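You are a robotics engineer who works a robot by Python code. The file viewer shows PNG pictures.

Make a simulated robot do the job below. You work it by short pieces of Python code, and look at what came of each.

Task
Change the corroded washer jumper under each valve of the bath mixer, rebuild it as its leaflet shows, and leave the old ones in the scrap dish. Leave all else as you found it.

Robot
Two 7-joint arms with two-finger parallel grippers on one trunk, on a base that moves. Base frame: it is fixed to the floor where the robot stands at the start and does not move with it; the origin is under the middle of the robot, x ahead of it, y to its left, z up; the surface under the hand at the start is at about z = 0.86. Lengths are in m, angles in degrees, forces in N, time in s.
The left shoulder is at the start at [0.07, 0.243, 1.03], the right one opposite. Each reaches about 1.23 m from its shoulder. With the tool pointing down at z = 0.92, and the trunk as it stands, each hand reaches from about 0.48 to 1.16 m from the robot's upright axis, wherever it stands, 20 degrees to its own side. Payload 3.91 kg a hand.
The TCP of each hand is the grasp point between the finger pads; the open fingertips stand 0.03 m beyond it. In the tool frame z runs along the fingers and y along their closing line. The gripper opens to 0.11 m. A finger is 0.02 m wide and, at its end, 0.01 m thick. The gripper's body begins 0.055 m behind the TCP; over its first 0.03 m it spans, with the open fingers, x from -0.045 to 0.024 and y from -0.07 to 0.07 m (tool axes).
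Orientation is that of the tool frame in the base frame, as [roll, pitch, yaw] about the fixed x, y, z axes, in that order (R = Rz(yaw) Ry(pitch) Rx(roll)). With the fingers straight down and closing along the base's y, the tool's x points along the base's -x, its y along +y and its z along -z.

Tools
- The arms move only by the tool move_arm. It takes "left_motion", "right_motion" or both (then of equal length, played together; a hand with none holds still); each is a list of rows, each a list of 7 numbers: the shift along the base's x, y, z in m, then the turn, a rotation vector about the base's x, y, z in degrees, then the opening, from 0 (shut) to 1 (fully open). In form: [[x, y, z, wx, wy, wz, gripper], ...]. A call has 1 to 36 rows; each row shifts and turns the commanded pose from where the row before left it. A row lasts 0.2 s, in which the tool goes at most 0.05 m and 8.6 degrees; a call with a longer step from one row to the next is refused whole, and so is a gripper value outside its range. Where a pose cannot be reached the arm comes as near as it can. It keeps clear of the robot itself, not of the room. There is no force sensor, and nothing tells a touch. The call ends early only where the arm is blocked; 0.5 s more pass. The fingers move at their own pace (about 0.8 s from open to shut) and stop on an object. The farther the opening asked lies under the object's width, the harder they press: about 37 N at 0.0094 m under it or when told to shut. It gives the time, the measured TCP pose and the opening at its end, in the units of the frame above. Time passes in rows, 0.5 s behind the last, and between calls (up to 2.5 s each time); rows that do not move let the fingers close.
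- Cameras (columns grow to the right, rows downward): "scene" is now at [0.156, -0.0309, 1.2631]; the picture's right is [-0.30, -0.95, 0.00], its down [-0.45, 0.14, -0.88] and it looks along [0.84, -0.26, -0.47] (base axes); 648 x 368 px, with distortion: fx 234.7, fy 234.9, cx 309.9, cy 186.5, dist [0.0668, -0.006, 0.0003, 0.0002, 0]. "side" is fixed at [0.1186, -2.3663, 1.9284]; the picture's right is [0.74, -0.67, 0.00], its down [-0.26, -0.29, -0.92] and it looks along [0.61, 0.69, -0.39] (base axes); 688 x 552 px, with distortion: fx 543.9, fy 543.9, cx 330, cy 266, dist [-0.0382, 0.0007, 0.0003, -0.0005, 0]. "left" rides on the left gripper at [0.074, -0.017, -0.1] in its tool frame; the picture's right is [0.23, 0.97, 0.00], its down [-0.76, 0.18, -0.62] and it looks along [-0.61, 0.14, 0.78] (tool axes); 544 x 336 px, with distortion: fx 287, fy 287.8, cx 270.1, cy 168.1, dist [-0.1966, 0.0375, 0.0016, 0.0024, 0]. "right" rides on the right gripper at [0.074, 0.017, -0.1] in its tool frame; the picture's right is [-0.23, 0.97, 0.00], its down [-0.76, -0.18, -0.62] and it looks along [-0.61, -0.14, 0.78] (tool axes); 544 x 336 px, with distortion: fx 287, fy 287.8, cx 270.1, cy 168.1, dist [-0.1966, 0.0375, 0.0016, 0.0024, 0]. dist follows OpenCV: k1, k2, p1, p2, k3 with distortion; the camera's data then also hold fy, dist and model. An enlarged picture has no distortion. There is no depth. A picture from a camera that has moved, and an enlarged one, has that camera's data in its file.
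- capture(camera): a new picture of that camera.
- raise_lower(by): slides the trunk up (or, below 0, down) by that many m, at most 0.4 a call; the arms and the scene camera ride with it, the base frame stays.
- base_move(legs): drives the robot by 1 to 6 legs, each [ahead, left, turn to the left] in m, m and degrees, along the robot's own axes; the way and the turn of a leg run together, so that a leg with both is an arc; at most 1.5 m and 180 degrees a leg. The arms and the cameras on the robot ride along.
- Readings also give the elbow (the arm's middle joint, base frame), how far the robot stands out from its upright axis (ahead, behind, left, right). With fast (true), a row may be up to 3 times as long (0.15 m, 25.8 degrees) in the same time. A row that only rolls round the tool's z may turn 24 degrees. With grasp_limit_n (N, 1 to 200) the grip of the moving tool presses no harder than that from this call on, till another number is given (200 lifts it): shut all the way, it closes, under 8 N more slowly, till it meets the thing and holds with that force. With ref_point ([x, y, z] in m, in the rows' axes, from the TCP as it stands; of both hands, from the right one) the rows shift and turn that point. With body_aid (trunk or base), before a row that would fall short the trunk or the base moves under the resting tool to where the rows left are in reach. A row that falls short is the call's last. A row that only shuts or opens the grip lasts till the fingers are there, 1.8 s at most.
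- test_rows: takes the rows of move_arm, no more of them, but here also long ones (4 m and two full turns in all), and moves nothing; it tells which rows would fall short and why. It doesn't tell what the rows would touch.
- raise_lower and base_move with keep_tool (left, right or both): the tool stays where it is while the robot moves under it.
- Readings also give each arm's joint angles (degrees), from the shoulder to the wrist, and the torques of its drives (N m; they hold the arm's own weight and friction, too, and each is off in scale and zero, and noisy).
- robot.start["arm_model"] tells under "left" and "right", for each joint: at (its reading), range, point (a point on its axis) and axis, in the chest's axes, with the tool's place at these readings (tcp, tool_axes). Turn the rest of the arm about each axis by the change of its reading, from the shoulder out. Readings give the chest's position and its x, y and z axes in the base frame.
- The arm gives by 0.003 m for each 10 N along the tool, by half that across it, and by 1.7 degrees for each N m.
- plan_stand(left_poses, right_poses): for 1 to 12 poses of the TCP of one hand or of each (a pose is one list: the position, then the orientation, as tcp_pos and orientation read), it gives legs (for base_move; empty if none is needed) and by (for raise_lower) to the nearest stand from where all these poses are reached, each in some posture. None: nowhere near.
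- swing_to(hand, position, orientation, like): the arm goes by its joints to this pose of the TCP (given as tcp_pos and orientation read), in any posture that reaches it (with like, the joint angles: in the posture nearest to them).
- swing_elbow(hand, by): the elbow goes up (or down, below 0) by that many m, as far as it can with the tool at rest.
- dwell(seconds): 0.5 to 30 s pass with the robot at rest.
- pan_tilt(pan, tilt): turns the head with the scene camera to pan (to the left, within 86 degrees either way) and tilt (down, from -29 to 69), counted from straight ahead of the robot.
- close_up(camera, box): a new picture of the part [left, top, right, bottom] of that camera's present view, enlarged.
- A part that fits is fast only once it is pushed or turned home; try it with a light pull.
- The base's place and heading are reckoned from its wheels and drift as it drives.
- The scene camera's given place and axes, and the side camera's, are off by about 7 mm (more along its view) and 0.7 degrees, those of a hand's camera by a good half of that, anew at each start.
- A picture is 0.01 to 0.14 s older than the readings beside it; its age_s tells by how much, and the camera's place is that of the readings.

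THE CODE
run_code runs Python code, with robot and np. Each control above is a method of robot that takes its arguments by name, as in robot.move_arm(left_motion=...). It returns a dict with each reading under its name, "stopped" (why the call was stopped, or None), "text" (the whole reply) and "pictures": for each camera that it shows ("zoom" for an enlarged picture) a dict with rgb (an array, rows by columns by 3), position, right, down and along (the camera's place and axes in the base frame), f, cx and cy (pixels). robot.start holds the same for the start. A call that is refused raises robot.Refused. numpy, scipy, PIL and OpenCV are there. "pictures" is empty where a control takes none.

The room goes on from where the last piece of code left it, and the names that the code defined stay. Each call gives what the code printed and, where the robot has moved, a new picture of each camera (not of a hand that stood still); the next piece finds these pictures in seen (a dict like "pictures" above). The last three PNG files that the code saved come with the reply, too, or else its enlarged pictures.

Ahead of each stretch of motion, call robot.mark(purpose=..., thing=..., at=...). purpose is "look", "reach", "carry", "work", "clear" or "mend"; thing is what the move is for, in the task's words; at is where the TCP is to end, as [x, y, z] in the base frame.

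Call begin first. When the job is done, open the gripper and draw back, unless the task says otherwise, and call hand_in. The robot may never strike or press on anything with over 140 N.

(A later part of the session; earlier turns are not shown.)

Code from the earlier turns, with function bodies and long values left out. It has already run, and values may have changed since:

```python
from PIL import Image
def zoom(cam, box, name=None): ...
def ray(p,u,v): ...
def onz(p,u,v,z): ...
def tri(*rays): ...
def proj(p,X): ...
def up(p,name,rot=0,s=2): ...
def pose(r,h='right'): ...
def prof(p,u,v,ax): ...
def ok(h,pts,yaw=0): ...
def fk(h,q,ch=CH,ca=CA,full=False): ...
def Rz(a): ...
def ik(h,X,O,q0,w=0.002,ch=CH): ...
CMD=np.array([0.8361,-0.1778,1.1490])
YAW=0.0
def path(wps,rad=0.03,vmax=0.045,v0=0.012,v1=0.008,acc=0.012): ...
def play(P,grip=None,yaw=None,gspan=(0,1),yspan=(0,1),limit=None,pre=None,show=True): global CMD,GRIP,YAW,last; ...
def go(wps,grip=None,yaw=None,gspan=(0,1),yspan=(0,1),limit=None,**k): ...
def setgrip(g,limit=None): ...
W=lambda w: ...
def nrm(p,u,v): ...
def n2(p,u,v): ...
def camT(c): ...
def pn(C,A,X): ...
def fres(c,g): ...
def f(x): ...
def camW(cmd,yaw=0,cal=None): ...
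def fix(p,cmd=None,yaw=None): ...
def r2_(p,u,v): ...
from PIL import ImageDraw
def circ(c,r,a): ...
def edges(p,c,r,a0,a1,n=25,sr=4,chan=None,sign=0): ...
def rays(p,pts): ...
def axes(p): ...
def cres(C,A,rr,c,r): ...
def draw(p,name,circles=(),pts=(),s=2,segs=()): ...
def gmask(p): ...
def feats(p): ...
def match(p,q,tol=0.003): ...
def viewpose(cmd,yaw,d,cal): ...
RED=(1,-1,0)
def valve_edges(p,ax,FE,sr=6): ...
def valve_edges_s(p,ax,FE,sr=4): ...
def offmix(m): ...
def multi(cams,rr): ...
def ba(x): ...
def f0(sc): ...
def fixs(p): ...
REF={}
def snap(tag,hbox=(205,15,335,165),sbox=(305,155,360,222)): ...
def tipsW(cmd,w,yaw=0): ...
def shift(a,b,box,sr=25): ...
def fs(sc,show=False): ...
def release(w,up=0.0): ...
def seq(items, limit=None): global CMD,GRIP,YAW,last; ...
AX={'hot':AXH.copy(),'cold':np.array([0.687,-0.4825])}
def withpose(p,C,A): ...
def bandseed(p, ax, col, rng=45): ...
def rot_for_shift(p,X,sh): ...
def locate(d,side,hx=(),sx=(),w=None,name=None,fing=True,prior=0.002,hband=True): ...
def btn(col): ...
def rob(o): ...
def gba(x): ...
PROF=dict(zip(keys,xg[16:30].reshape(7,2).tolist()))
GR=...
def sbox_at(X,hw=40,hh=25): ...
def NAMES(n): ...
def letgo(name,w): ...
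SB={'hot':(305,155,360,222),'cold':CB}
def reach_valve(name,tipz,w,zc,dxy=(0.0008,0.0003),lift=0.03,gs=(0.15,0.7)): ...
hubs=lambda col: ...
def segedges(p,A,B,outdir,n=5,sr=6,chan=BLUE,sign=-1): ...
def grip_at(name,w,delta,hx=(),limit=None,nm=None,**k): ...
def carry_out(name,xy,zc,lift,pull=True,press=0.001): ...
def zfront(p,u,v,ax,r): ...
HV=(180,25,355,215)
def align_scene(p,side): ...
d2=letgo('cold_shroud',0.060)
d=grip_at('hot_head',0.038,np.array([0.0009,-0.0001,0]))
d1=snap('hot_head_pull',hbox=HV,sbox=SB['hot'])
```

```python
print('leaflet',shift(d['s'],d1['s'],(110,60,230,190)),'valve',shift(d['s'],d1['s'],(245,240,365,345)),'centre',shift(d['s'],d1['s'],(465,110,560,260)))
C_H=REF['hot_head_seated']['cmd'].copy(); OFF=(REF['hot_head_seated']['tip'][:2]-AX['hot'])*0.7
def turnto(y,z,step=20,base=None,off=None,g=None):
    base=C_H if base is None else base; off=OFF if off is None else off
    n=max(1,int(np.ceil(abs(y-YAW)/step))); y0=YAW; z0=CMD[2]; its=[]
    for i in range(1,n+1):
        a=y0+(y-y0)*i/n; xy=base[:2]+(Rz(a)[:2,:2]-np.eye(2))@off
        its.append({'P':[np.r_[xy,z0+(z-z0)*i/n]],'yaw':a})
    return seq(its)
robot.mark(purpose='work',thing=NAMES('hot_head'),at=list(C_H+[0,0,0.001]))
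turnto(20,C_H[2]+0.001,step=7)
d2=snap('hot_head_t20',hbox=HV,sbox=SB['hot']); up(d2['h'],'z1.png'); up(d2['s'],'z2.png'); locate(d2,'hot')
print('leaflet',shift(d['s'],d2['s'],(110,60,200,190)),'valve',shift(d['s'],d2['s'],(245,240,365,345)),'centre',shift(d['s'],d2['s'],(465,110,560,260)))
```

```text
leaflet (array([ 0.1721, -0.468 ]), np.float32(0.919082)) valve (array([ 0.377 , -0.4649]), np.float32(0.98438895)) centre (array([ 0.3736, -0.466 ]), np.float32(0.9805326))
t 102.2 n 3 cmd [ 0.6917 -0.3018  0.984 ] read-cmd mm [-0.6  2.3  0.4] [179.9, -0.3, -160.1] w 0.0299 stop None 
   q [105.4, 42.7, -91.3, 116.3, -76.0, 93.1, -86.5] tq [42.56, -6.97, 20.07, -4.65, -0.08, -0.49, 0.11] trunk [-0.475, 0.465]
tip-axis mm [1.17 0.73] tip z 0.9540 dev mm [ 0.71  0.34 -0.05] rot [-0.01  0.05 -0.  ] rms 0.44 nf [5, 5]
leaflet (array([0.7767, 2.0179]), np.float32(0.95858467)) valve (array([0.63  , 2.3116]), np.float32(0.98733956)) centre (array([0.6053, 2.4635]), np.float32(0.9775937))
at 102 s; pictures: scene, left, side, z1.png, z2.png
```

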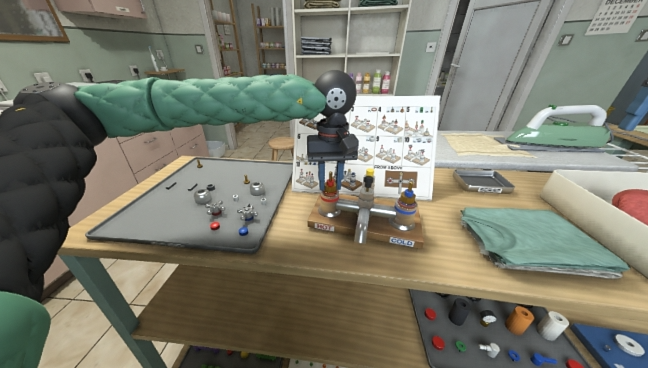

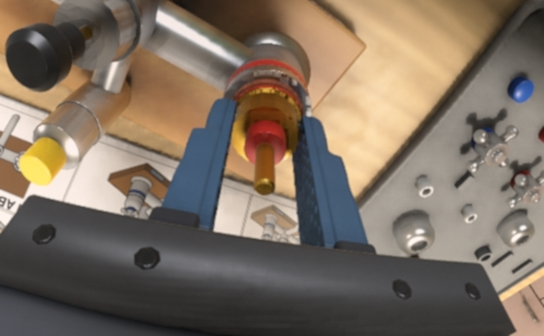

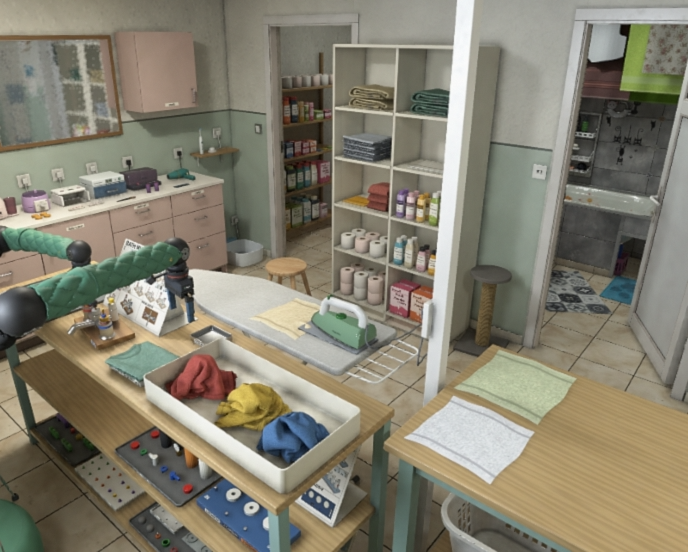

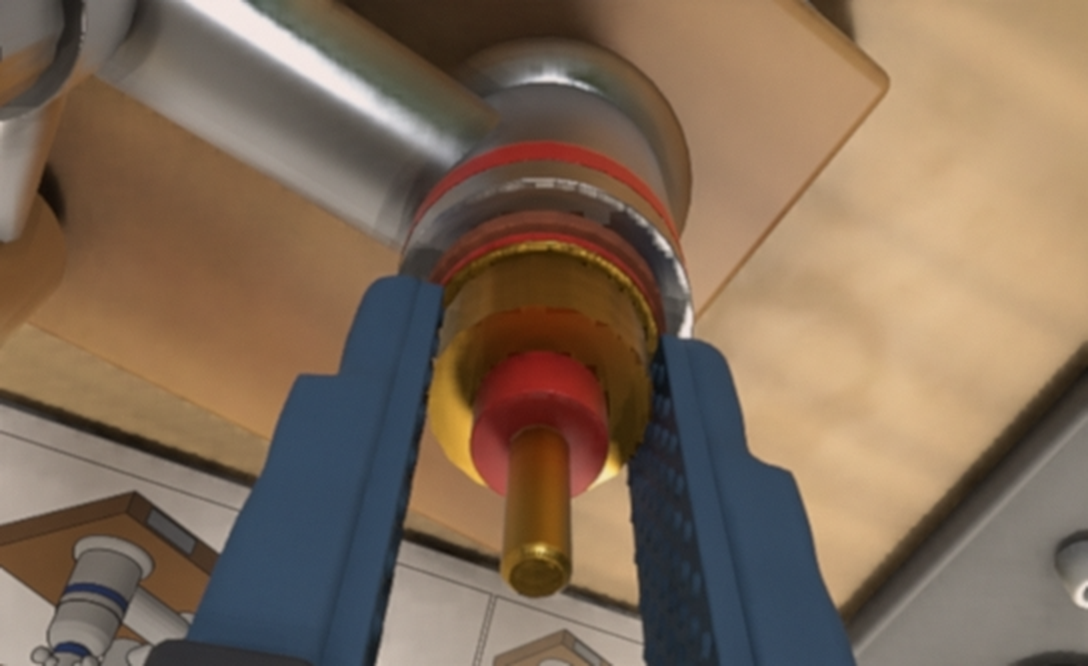

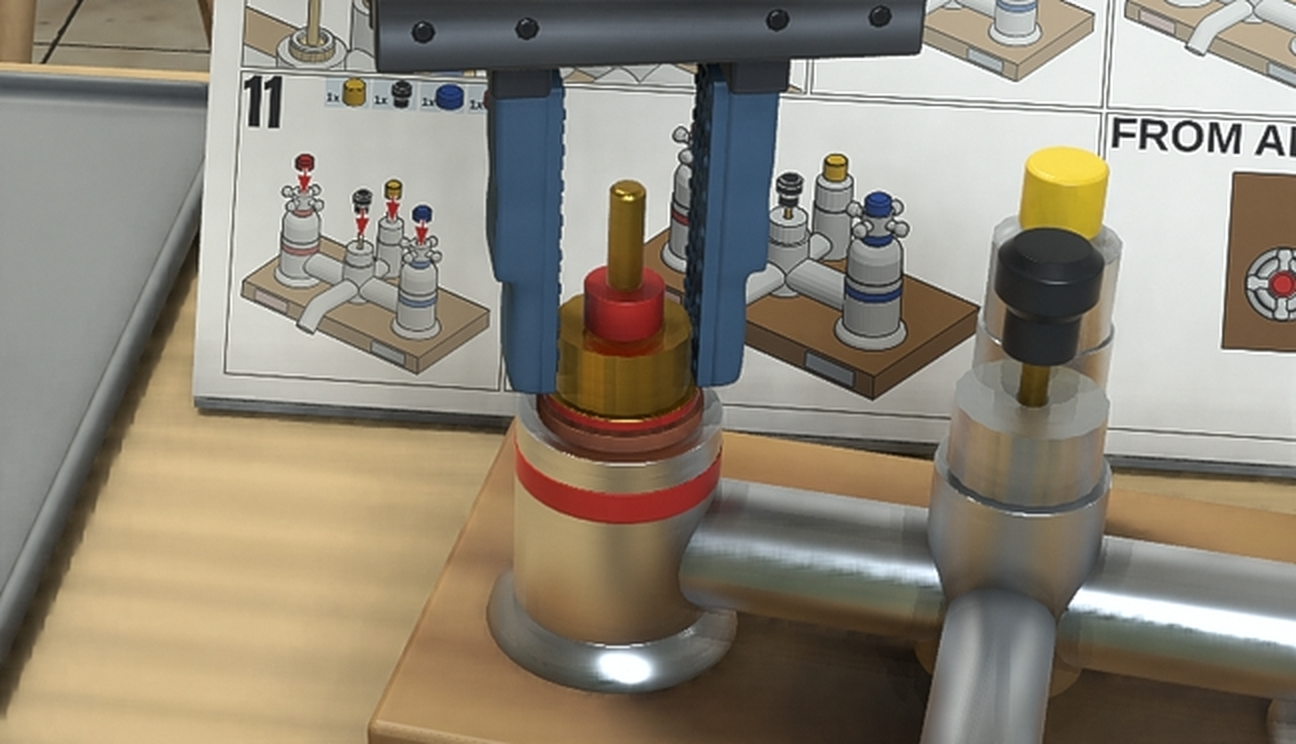

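```python
def crop(p,box,s=6,gain=2.0):
    a=p['rgb'][box[1]:box[3],box[0]:box[2]].astype(float); a=np.clip((a-a.mean())*gain+130,0,255).astype(np.uint8)
    return np.array(Image.fromarray(a).resize((a.shape[1]*s,a.shape[0]*s),Image.BICUBIC))
Image.fromarray(np.hstack([crop(d1['h'],(205,110,340,260),4),crop(d2['h'],(205,110,340,260),4)])).save('z1.png')
Image.fromarray(np.hstack([crop(d1['s'],(265,135,360,230),6,2.5),crop(d2['s'],(265,138,360,233),6,2.5)])).save('z2.png')
hz=fix(zoom('left',[225,80,305,175])); up(hz,'z3.png')
```

```text
at 102 s; pictures: z1.png, z2.png, z3.png
```

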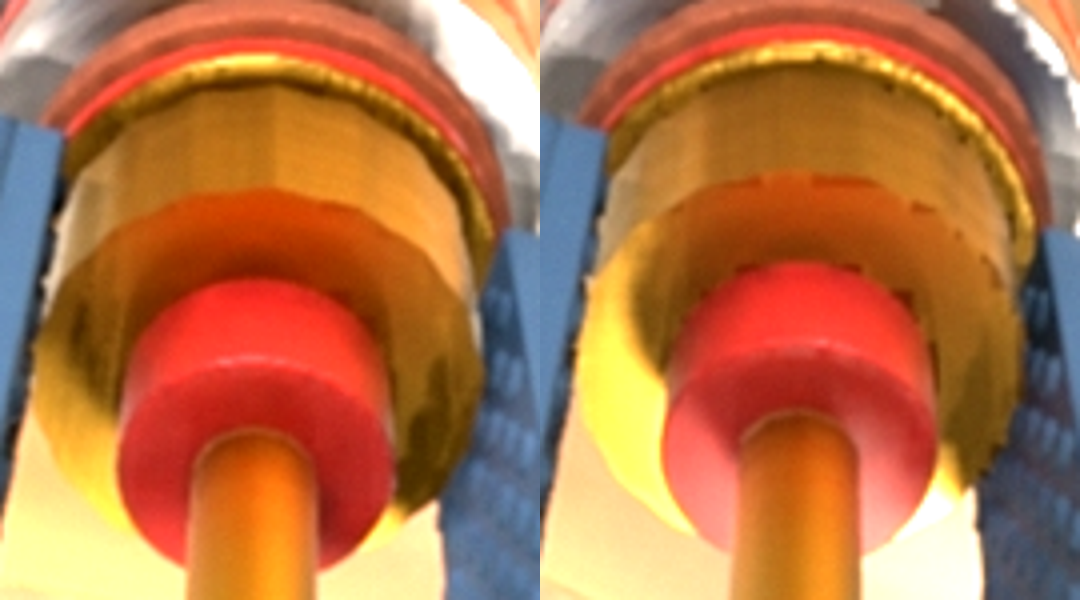

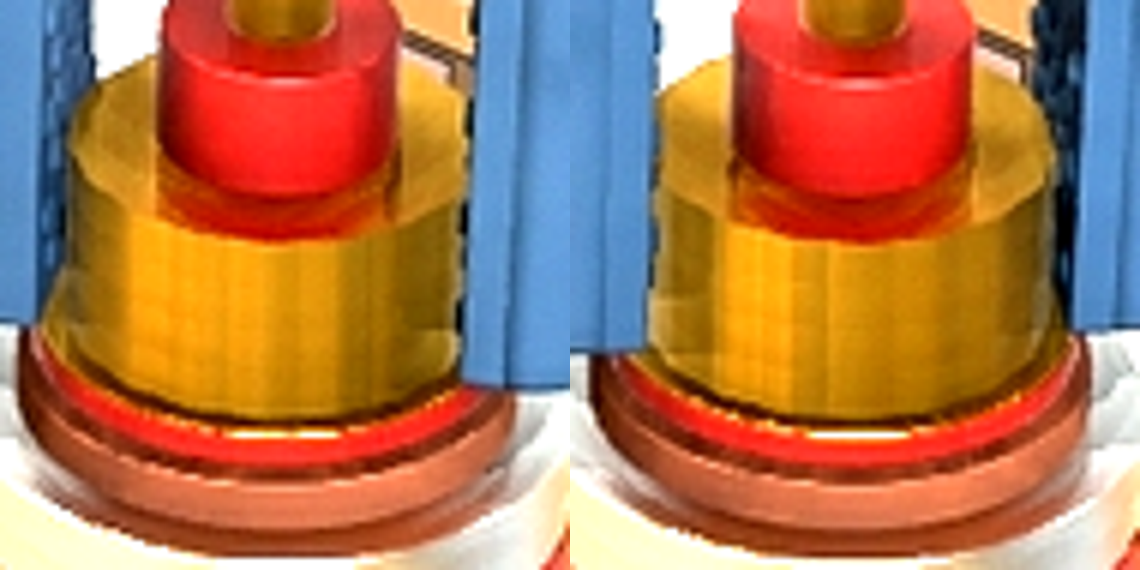

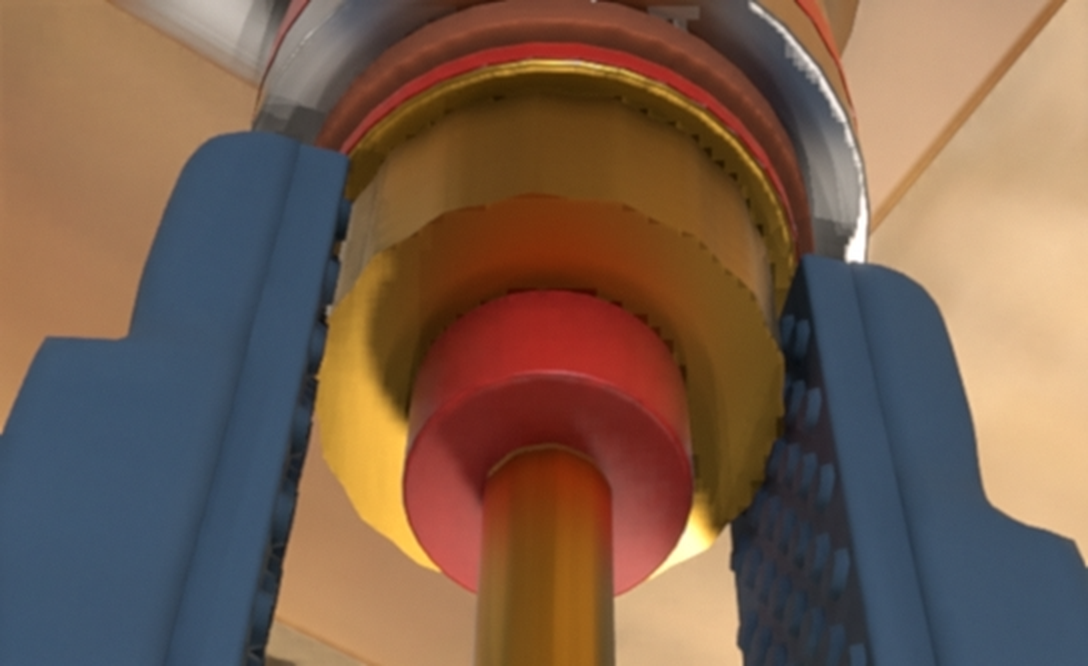

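```python
import matplotlib; matplotlib.use('Agg'); import matplotlib.pyplot as plt
def rimprof(p,ax,a0,a1,z=0.9658,r=0.0152,sr=3):
    e=edges(p,(*ax,z),r,a0,a1,120,sr,(1,-1,0),-1); X=np.array([onz(p,*q,z) for q in e])[:,:2]-ax
    a=np.degrees(np.arctan2(X[:,1],X[:,0]))%360; rr=np.linalg.norm(X,axis=1); return a,(rr-np.polyval(np.polyfit(a,rr,3),a))*1e3
hz2=withpose(hz,d2['H']['position'],axes(d2['H']))
plt.figure(figsize=(12,5))
for n,p,y in [('pre',REF['hot_head_pre']['H'],0),('seated',d['H'],0),('pull',d1['H'],0),('t20',d2['H'],20),('t20 zoom',hz2,20)]:
    a,r_=rimprof(p,AX['hot'],145+y,235+y,sr=3 if p is not hz2 else 6); plt.plot(a,r_,'.-',label=n)
plt.legend(); plt.grid(); plt.ylim(-.4,.4); plt.savefig('z1.png')
```

```text
Traceback (most recent call last):
  File "code65", line 2, in <module>
    import matplotlib; matplotlib.use('Agg'); import matplotlib.pyplot as plt
    ^^^^^^^^^^^^^^^^^
ModuleNotFoundError: No module named 'matplotlib'
at 102 s; pictures: none, as the robot has not moved
```

```python
def rimprof(p,ax,a0,a1,z=0.9658,r=0.0152,sr=3):
    e=edges(p,(*ax,z),r,a0,a1,120,sr,(1,-1,0),-1); X=np.array([onz(p,*q,z) for q in e])[:,:2]-ax
    a=np.degrees(np.arctan2(X[:,1],X[:,0]))%360; rr=np.linalg.norm(X,axis=1); return a,(rr-np.polyval(np.polyfit(a,rr,3),a))*1e3
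hz2=withpose(hz,d2['H']['position'],axes(d2['H']))
im=Image.new('RGB',(1200,750),'white'); dr=ImageDraw.Draw(im)
for a in range(140,261,10): dr.line([((a-140)*10,0),((a-140)*10,750)],fill=(220,220,220)); dr.text(((a-140)*10,2),str(a),fill='black')
for i,(n,p,y) in enumerate([('pre',REF['hot_head_pre']['H'],0),('seated',d['H'],0),('pull',d1['H'],0),('t20',d2['H'],20),('t20 zoom',hz2,20)]):
    a,r_=rimprof(p,AX['hot'],150+y,230+y,sr=3 if p is not hz2 else 6)
    dr.line([((u-140)*10,80+i*140-v*400) for u,v in zip(a,r_)],fill='blue'); dr.text((5,80+i*140),n,fill='red')
    best=max((abs(np.sum(r_*np.exp(-1j*np.radians(a)*k))),k) for k in range(10,30)); k=best[1]
    print(n,k,[round(float(-np.degrees(np.angle(np.sum(r_*np.exp(-1j*np.radians(a-190)*k))))/k+190),1) for k in (16,18,20)])
im.save('z1.png')
```

```text
pre 16 [187.8, 188.0, 188.1]
seated 17 [187.5, 189.5, 192.1]
pull 18 [188.3, 190.1, 191.7]
t20 16 [195.1, 196.8, 199.0]
t20 zoom 18 [195.0, 197.9, 182.0]
at 102 s; pictures: z1.png
```

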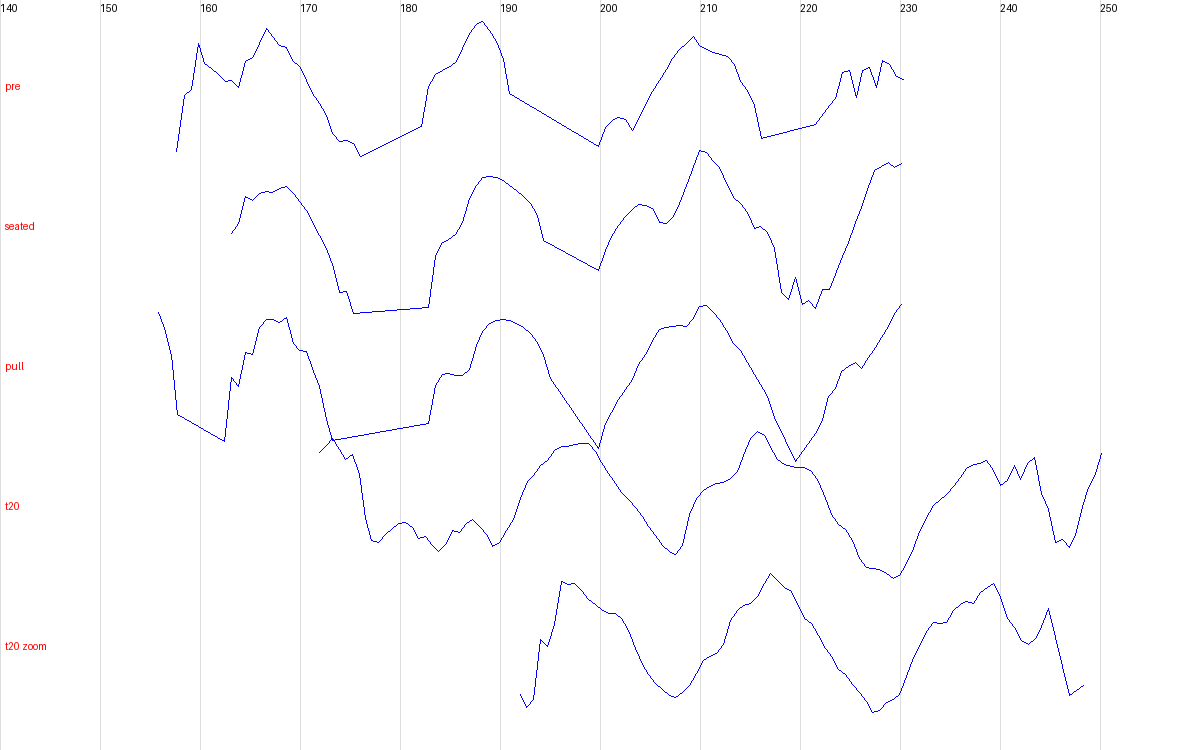

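```python
def phase(dd,side,name=None):
    locate(dd,side,prior=0.004); hz=fix(zoom('left',[225,80,305,175])); p=withpose(hz,dd['H']['position'],axes(dd['H'])); dd['hz']=p
    a,r_=rimprof(p,AX[side],155+YAW,230+YAW,sr=7); c=192+YAW
    z=np.sum(r_*np.exp(-1j*np.radians(a-c)*17)); ph=-np.degrees(np.angle(z))/17
    print('yaw',YAW,'peak in hand frame %.1f'%ph,'world %.1f'%((ph+c)%(360/17)),'amp %.3f'%(2*abs(z)/len(a)))
    if name: up(p,name)
a,r_=rimprof(hz2,AX['hot'],175,250,sr=7); z=np.sum(r_*np.exp(-1j*np.radians(a-212)*17)); print('t20 hand-frame peak',-np.degrees(np.angle(z))/17)
seq([{'P':[CMD.copy()],'yaw':25.5},{'P':[CMD.copy()],'yaw':31}],limit=200)
d3=snap('hot_head_t31',hbox=HV,sbox=SB['hot']); phase(d3,'hot','z1.png'); up(d3['s'],'z2.png')
print('in hand',shift(d2['h'],d3['h'],(232,175,305,300)))
```

```text
t20 hand-frame peak 5.6971008216031
t 102.9 n 2 cmd [ 0.6917 -0.3018  0.984 ] read-cmd mm [-0.6  2.5  0.5] [179.7, -0.2, -149.0] w 0.0299 stop None 
   q [105.7, 42.7, -91.7, 116.3, -75.9, 92.9, -75.6] tq [43.79, -9.3, 20.27, -4.81, -0.05, -1.07, 0.31] trunk [-0.475, 0.465]
tip-axis mm [1.02 0.9 ] tip z 0.9541 dev mm [0.56 0.52 0.07] rot [-0.04  0.05  0.  ] rms 0.40 nf [5, 5]
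yaw 31.0 peak in hand frame 5.1 world 16.3 amp 0.129
in hand (array([-0.5447, -0.2524]), np.float32(0.7789057))
at 103 s; pictures: scene, left, side, z1.png, z2.png
```

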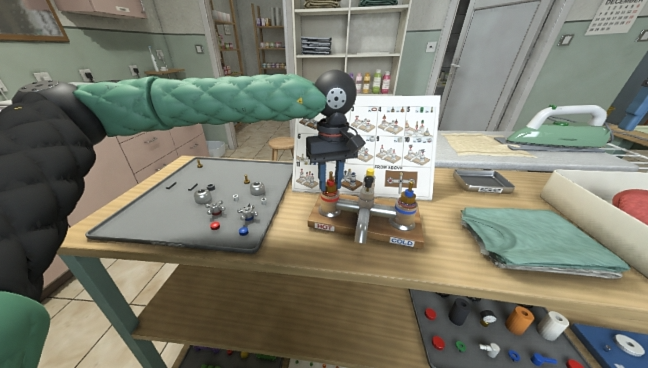

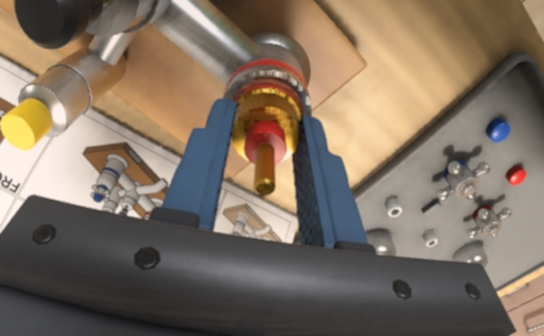

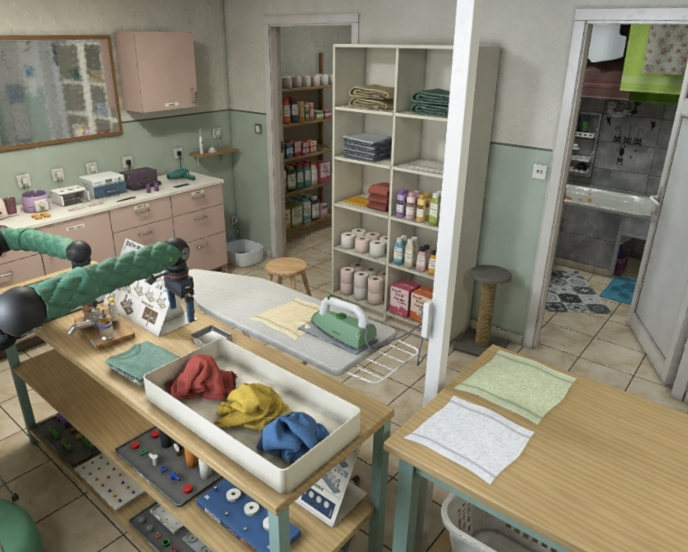

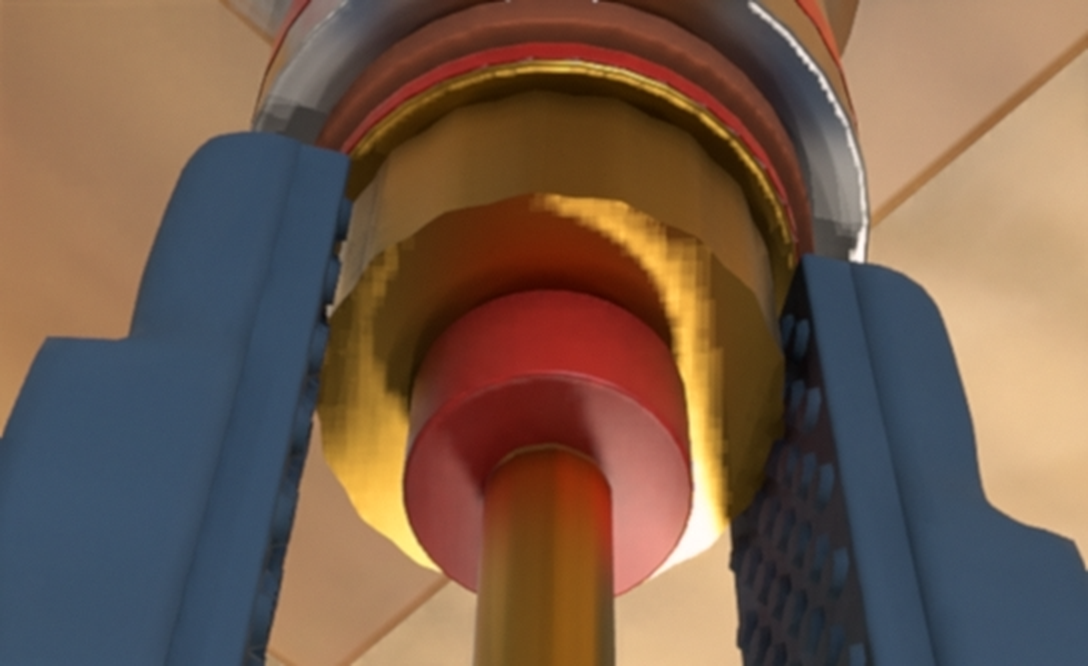

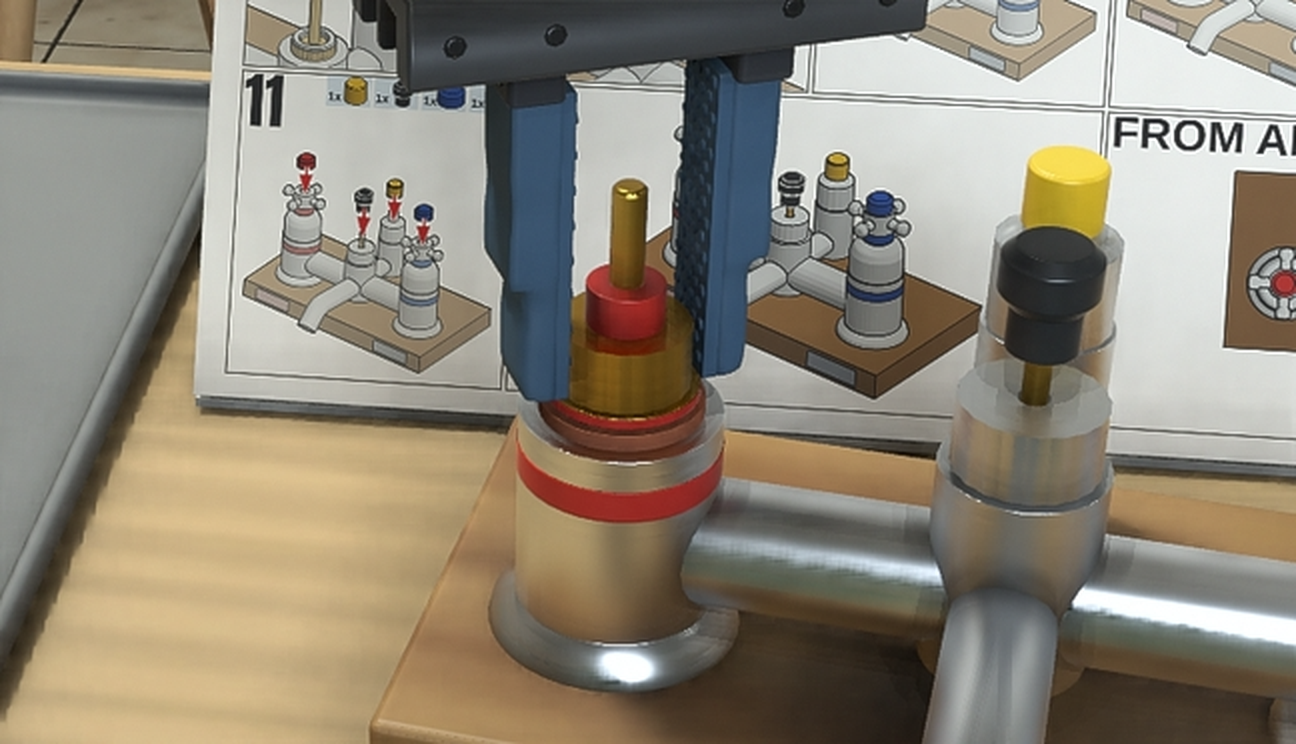

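```python
OFF=np.array([0.0003,0.0]); C_H2=np.array([0.6912,-0.3022,0.984])
turnto(100,0.9855,step=14,base=C_H2)
d4=snap('hot_head_t100',hbox=HV,sbox=SB['hot']); up(d4['s'],'z2.png'); up(d4['h'],'z3.png')
hz=fix(zoom('left',[225,80,305,175])); up(hz,'z1.png')
print('valve',shift(d3['s'],d4['s'],(255,240,365,345)),'spindle',shift(d3['s'],d4['s'],(300,85,330,125)))
```

```text
t 104.3 n 5 cmd [ 0.6908 -0.3019  0.9855] read-cmd mm [-1.   3.8 -0.2] [179.9, 0.4, -79.8] w 0.0299 stop None 
   q [110.8, 42.4, -97.4, 116.3, -73.7, 89.5, -7.2] tq [44.94, -11.01, 21.68, -5.41, -0.62, -1.85, 0.06] trunk [-0.475, 0.465]
valve (array([ 0.7531, -3.3086]), np.float32(0.98371613)) spindle (array([-19.9246,  22.9489]), np.float32(0.48256478))
at 104 s; pictures: scene, left, side, z2.png, z3.png, z1.png
```

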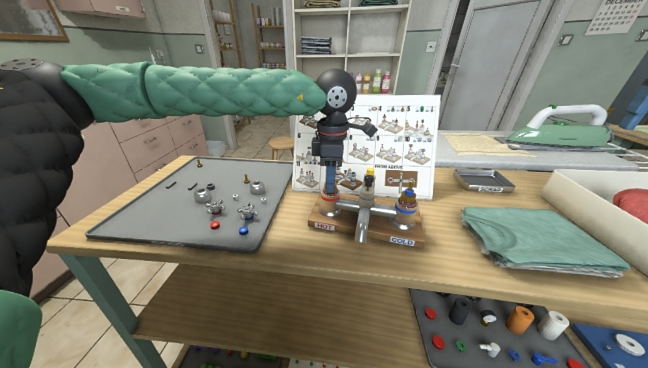

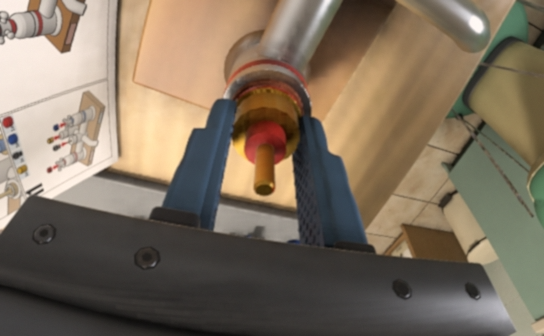

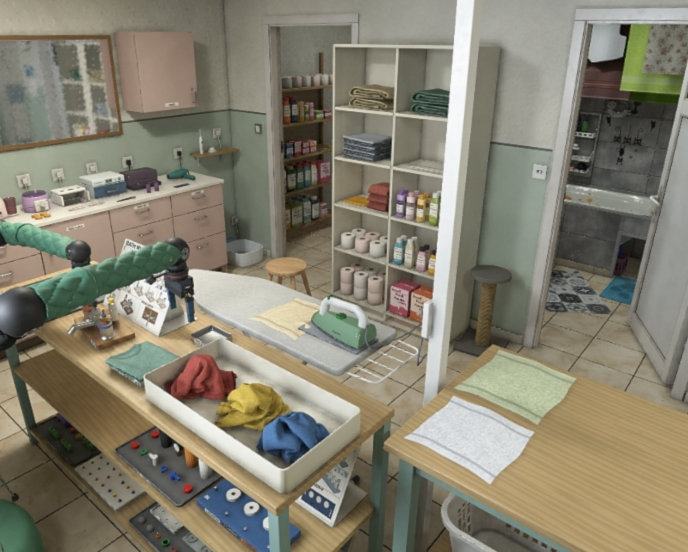

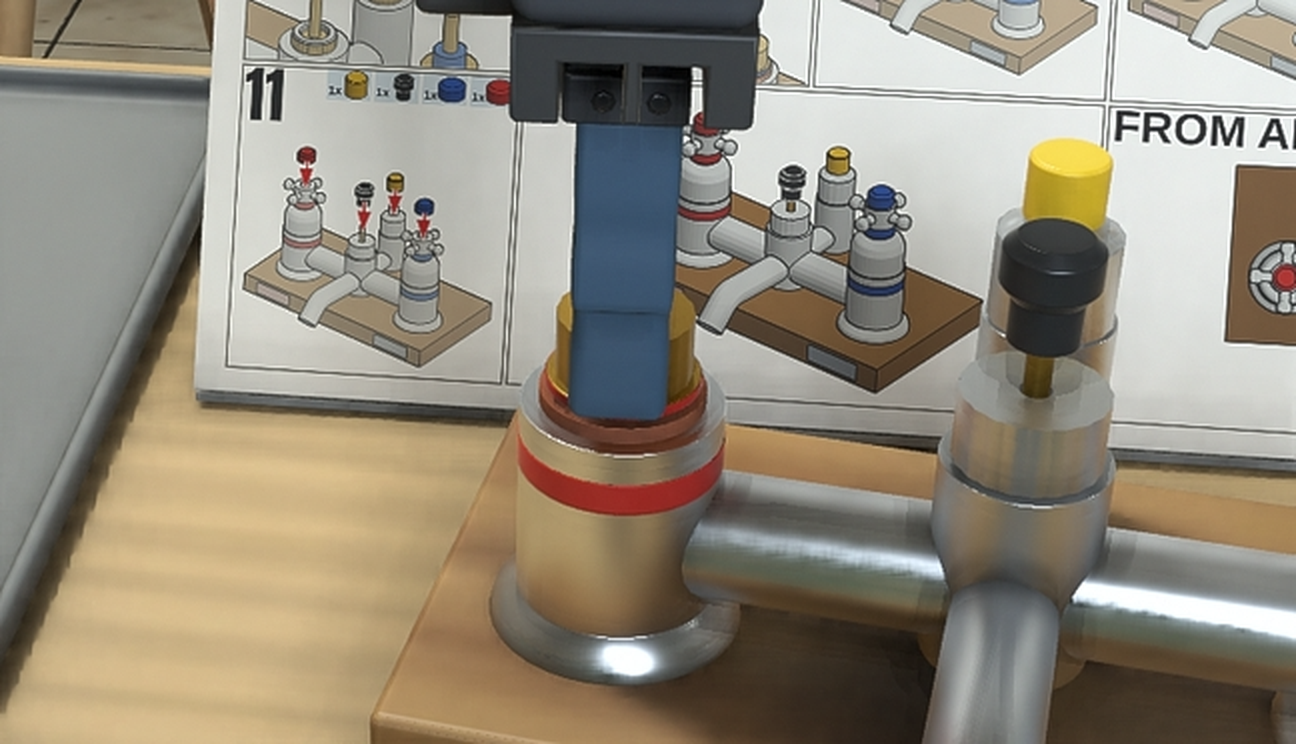

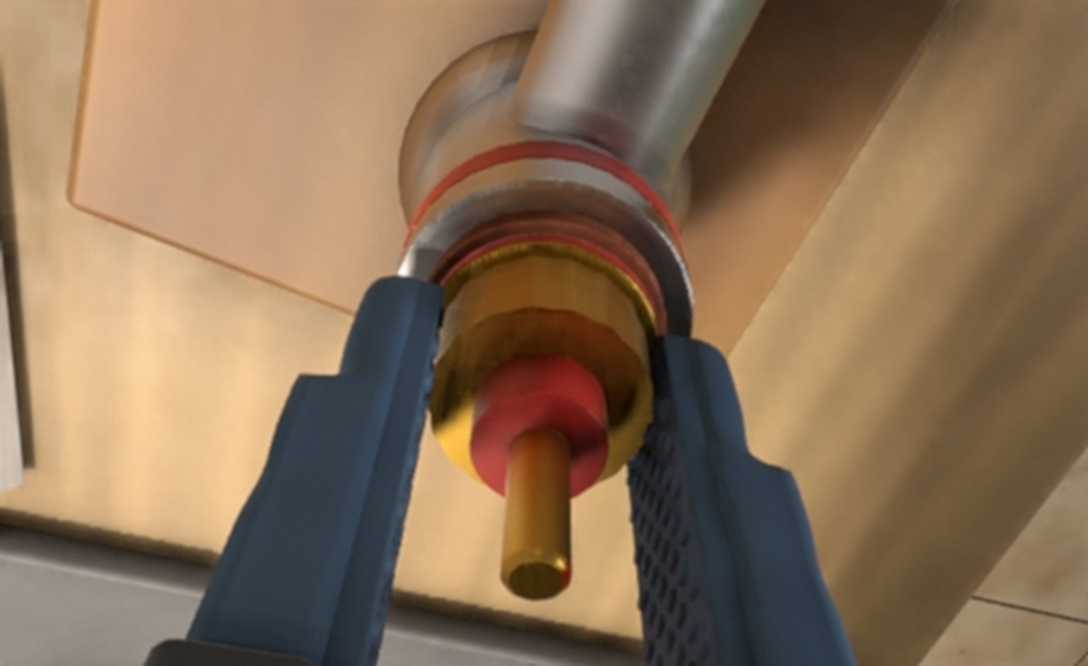

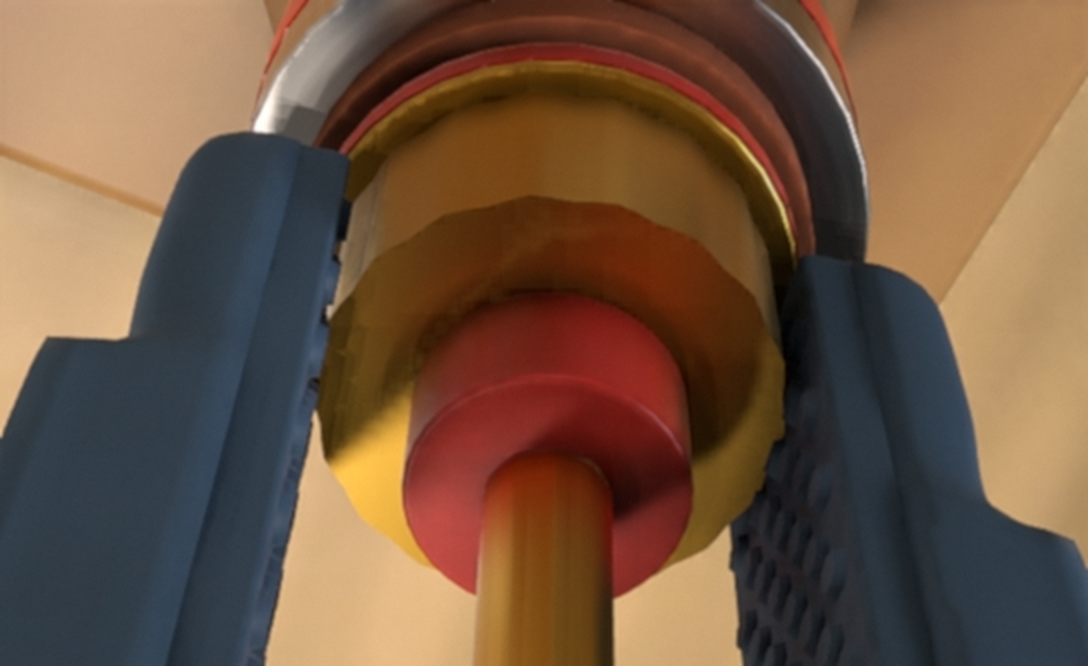

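```python
def relz(dd,yaw):
    p=dd['h']; ax=AX['hot']; p=withpose(p,*camW(np.r_[ax,0.9838],yaw)); out=[]
    for r,z,ch,sg in [(*PROF['band1'],RED,1),(*PROF['band0'],RED,-1),(0.0092,0.9658,RED,-1)]:
        e=edges(p,(*ax,z),r,192+yaw-25,192+yaw+25,15,6,ch,sg); 
        out.append(np.median([zfront(p,u*2+.5,v*2+.5,ax,r) for u,v in e])-z)
    return (np.array(out)*1e3).round(2)
for n,dd,y in [('seated',d,0),('pull',d1,0),('20',d2,20),('31',d3,31),('100',d4,100)]:
    o=relz(dd,y); print(n,o,'head-body',round(o[2]-o[:2].mean(),2))
```

```text
seated [-1.71 -1.6   1.28] head-body 2.94
pull [-1.55 -1.52  1.23] head-body 2.76
20 [-4.44 -4.34 -0.85] head-body 3.54
31 [-4.46 -4.44 -0.93] head-body 3.52
100 [-4.91 -4.68 -0.37] head-body 4.42
at 104 s; pictures: none, as the robot has not moved
```

```python
C_H2=np.array([0.6914,-0.3027,0.984])
turnto(190,0.9868,step=18,base=C_H2)
d5=snap('hot_head_t190',hbox=HV,sbox=SB['hot']); up(d5['s'],'z2.png'); 
hz=fix(zoom('left',[225,80,305,175])); up(hz,'z1.png')
o=relz(d5,190); print(o,'head-body',round(o[2]-o[:2].mean(),2))
print('valve',shift(d['s'],d5['s'],(255,240,365,345)),'spindle',shift(d['s'],d5['s'],(298,84,328,125)))
```

```text
t 105.7 n 5 cmd [ 0.6908 -0.3028  0.9868] read-cmd mm [-1.5  1.2 -2.3] [-179.8, 0.3, 10.2] w 0.0299 stop None 
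   q [117.1, 41.4, -105.0, 116.3, -70.7, 84.4, 81.3] tq [45.33, -10.83, 21.74, -6.16, -0.35, -1.39, -0.04] trunk [-0.475, 0.465]
[-5.27 -5.26 -0.37] head-body 4.89
valve (array([ 2.6775, -3.0594]), np.float32(0.98945576)) spindle (array([ 3.1849, -4.8762]), np.float32(0.95616645))
at 106 s; pictures: scene, left, side, z2.png, z1.png
```

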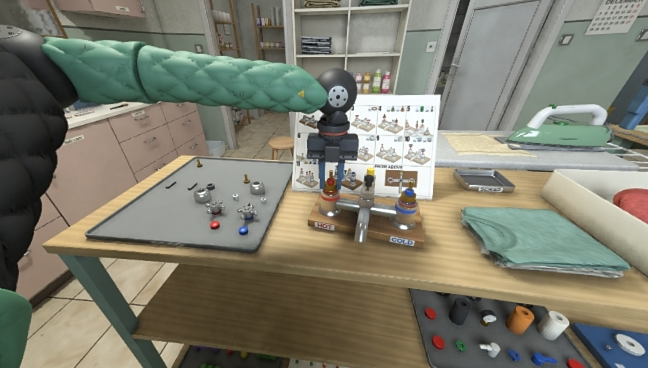

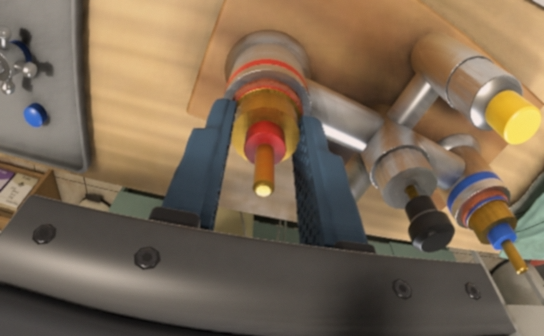

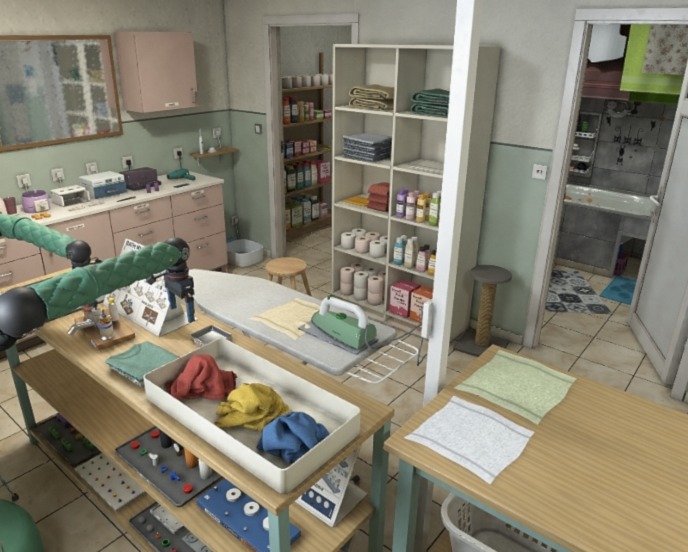

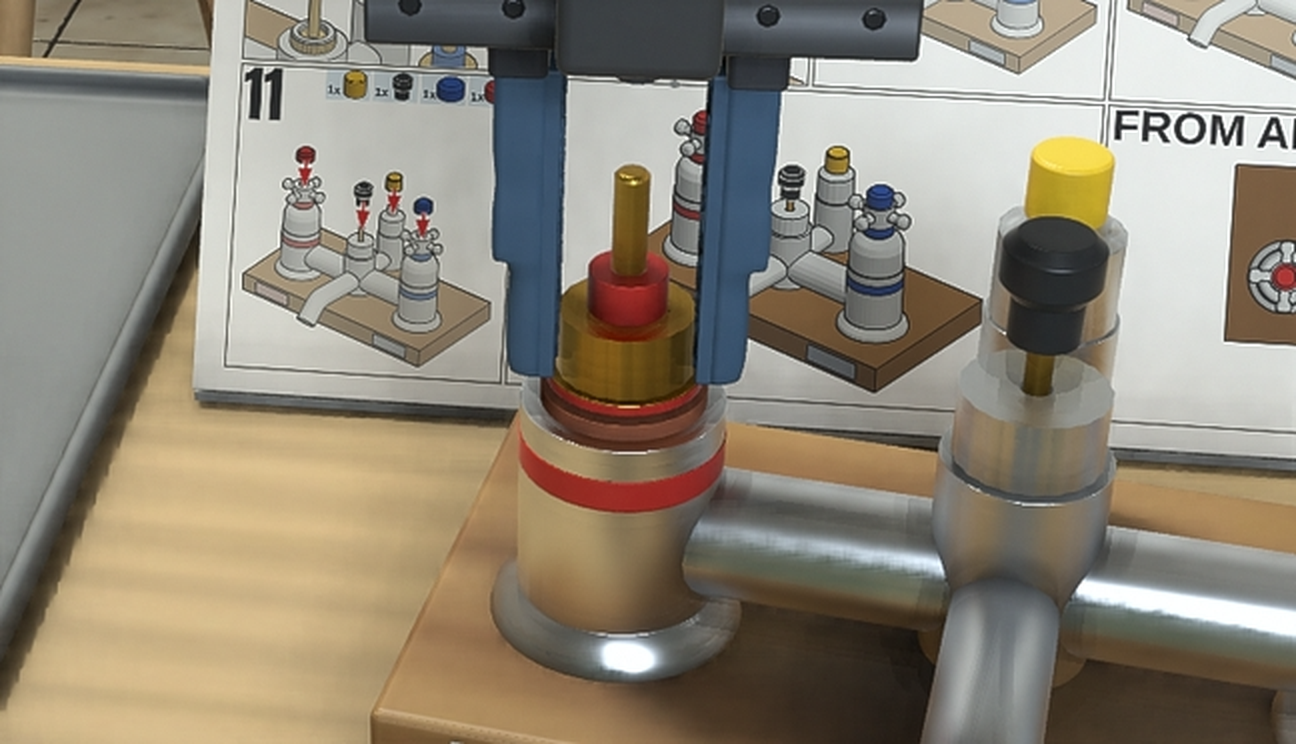

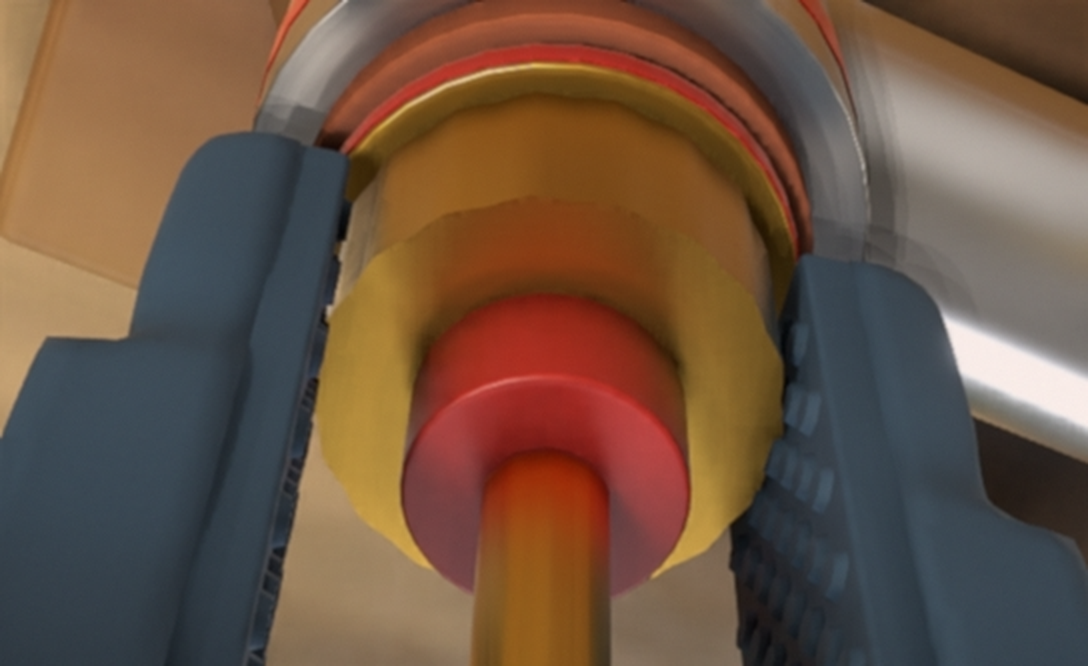

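```python
turnto(272,0.9872,step=21,base=C_H2)
d6=snap('hot_head_t272',hbox=HV,sbox=SB['hot']); up(d6['s'],'z2.png'); 
hz=fix(zoom('left',[225,80,305,175])); up(hz,'z1.png')
o=relz(d6,272); print(o,'head-body',round(o[2]-o[:2].mean(),2))
```

```text
t 106.9 n 4 cmd [ 0.6911 -0.303   0.9872] read-cmd mm [ 0.4  1.6 -1. ] [-179.8, -0.2, 92.6] w 0.0299 stop None 
   q [125.1, 39.1, -114.5, 116.2, -66.6, 78.2, 161.2] tq [43.49, -13.07, 21.75, -6.93, 0.09, -0.67, 0.12] trunk [-0.475, 0.465]
[-4.89 -5.07 -0.55] head-body 4.43
at 107 s; pictures: scene, left, side, z2.png, z1.png
```

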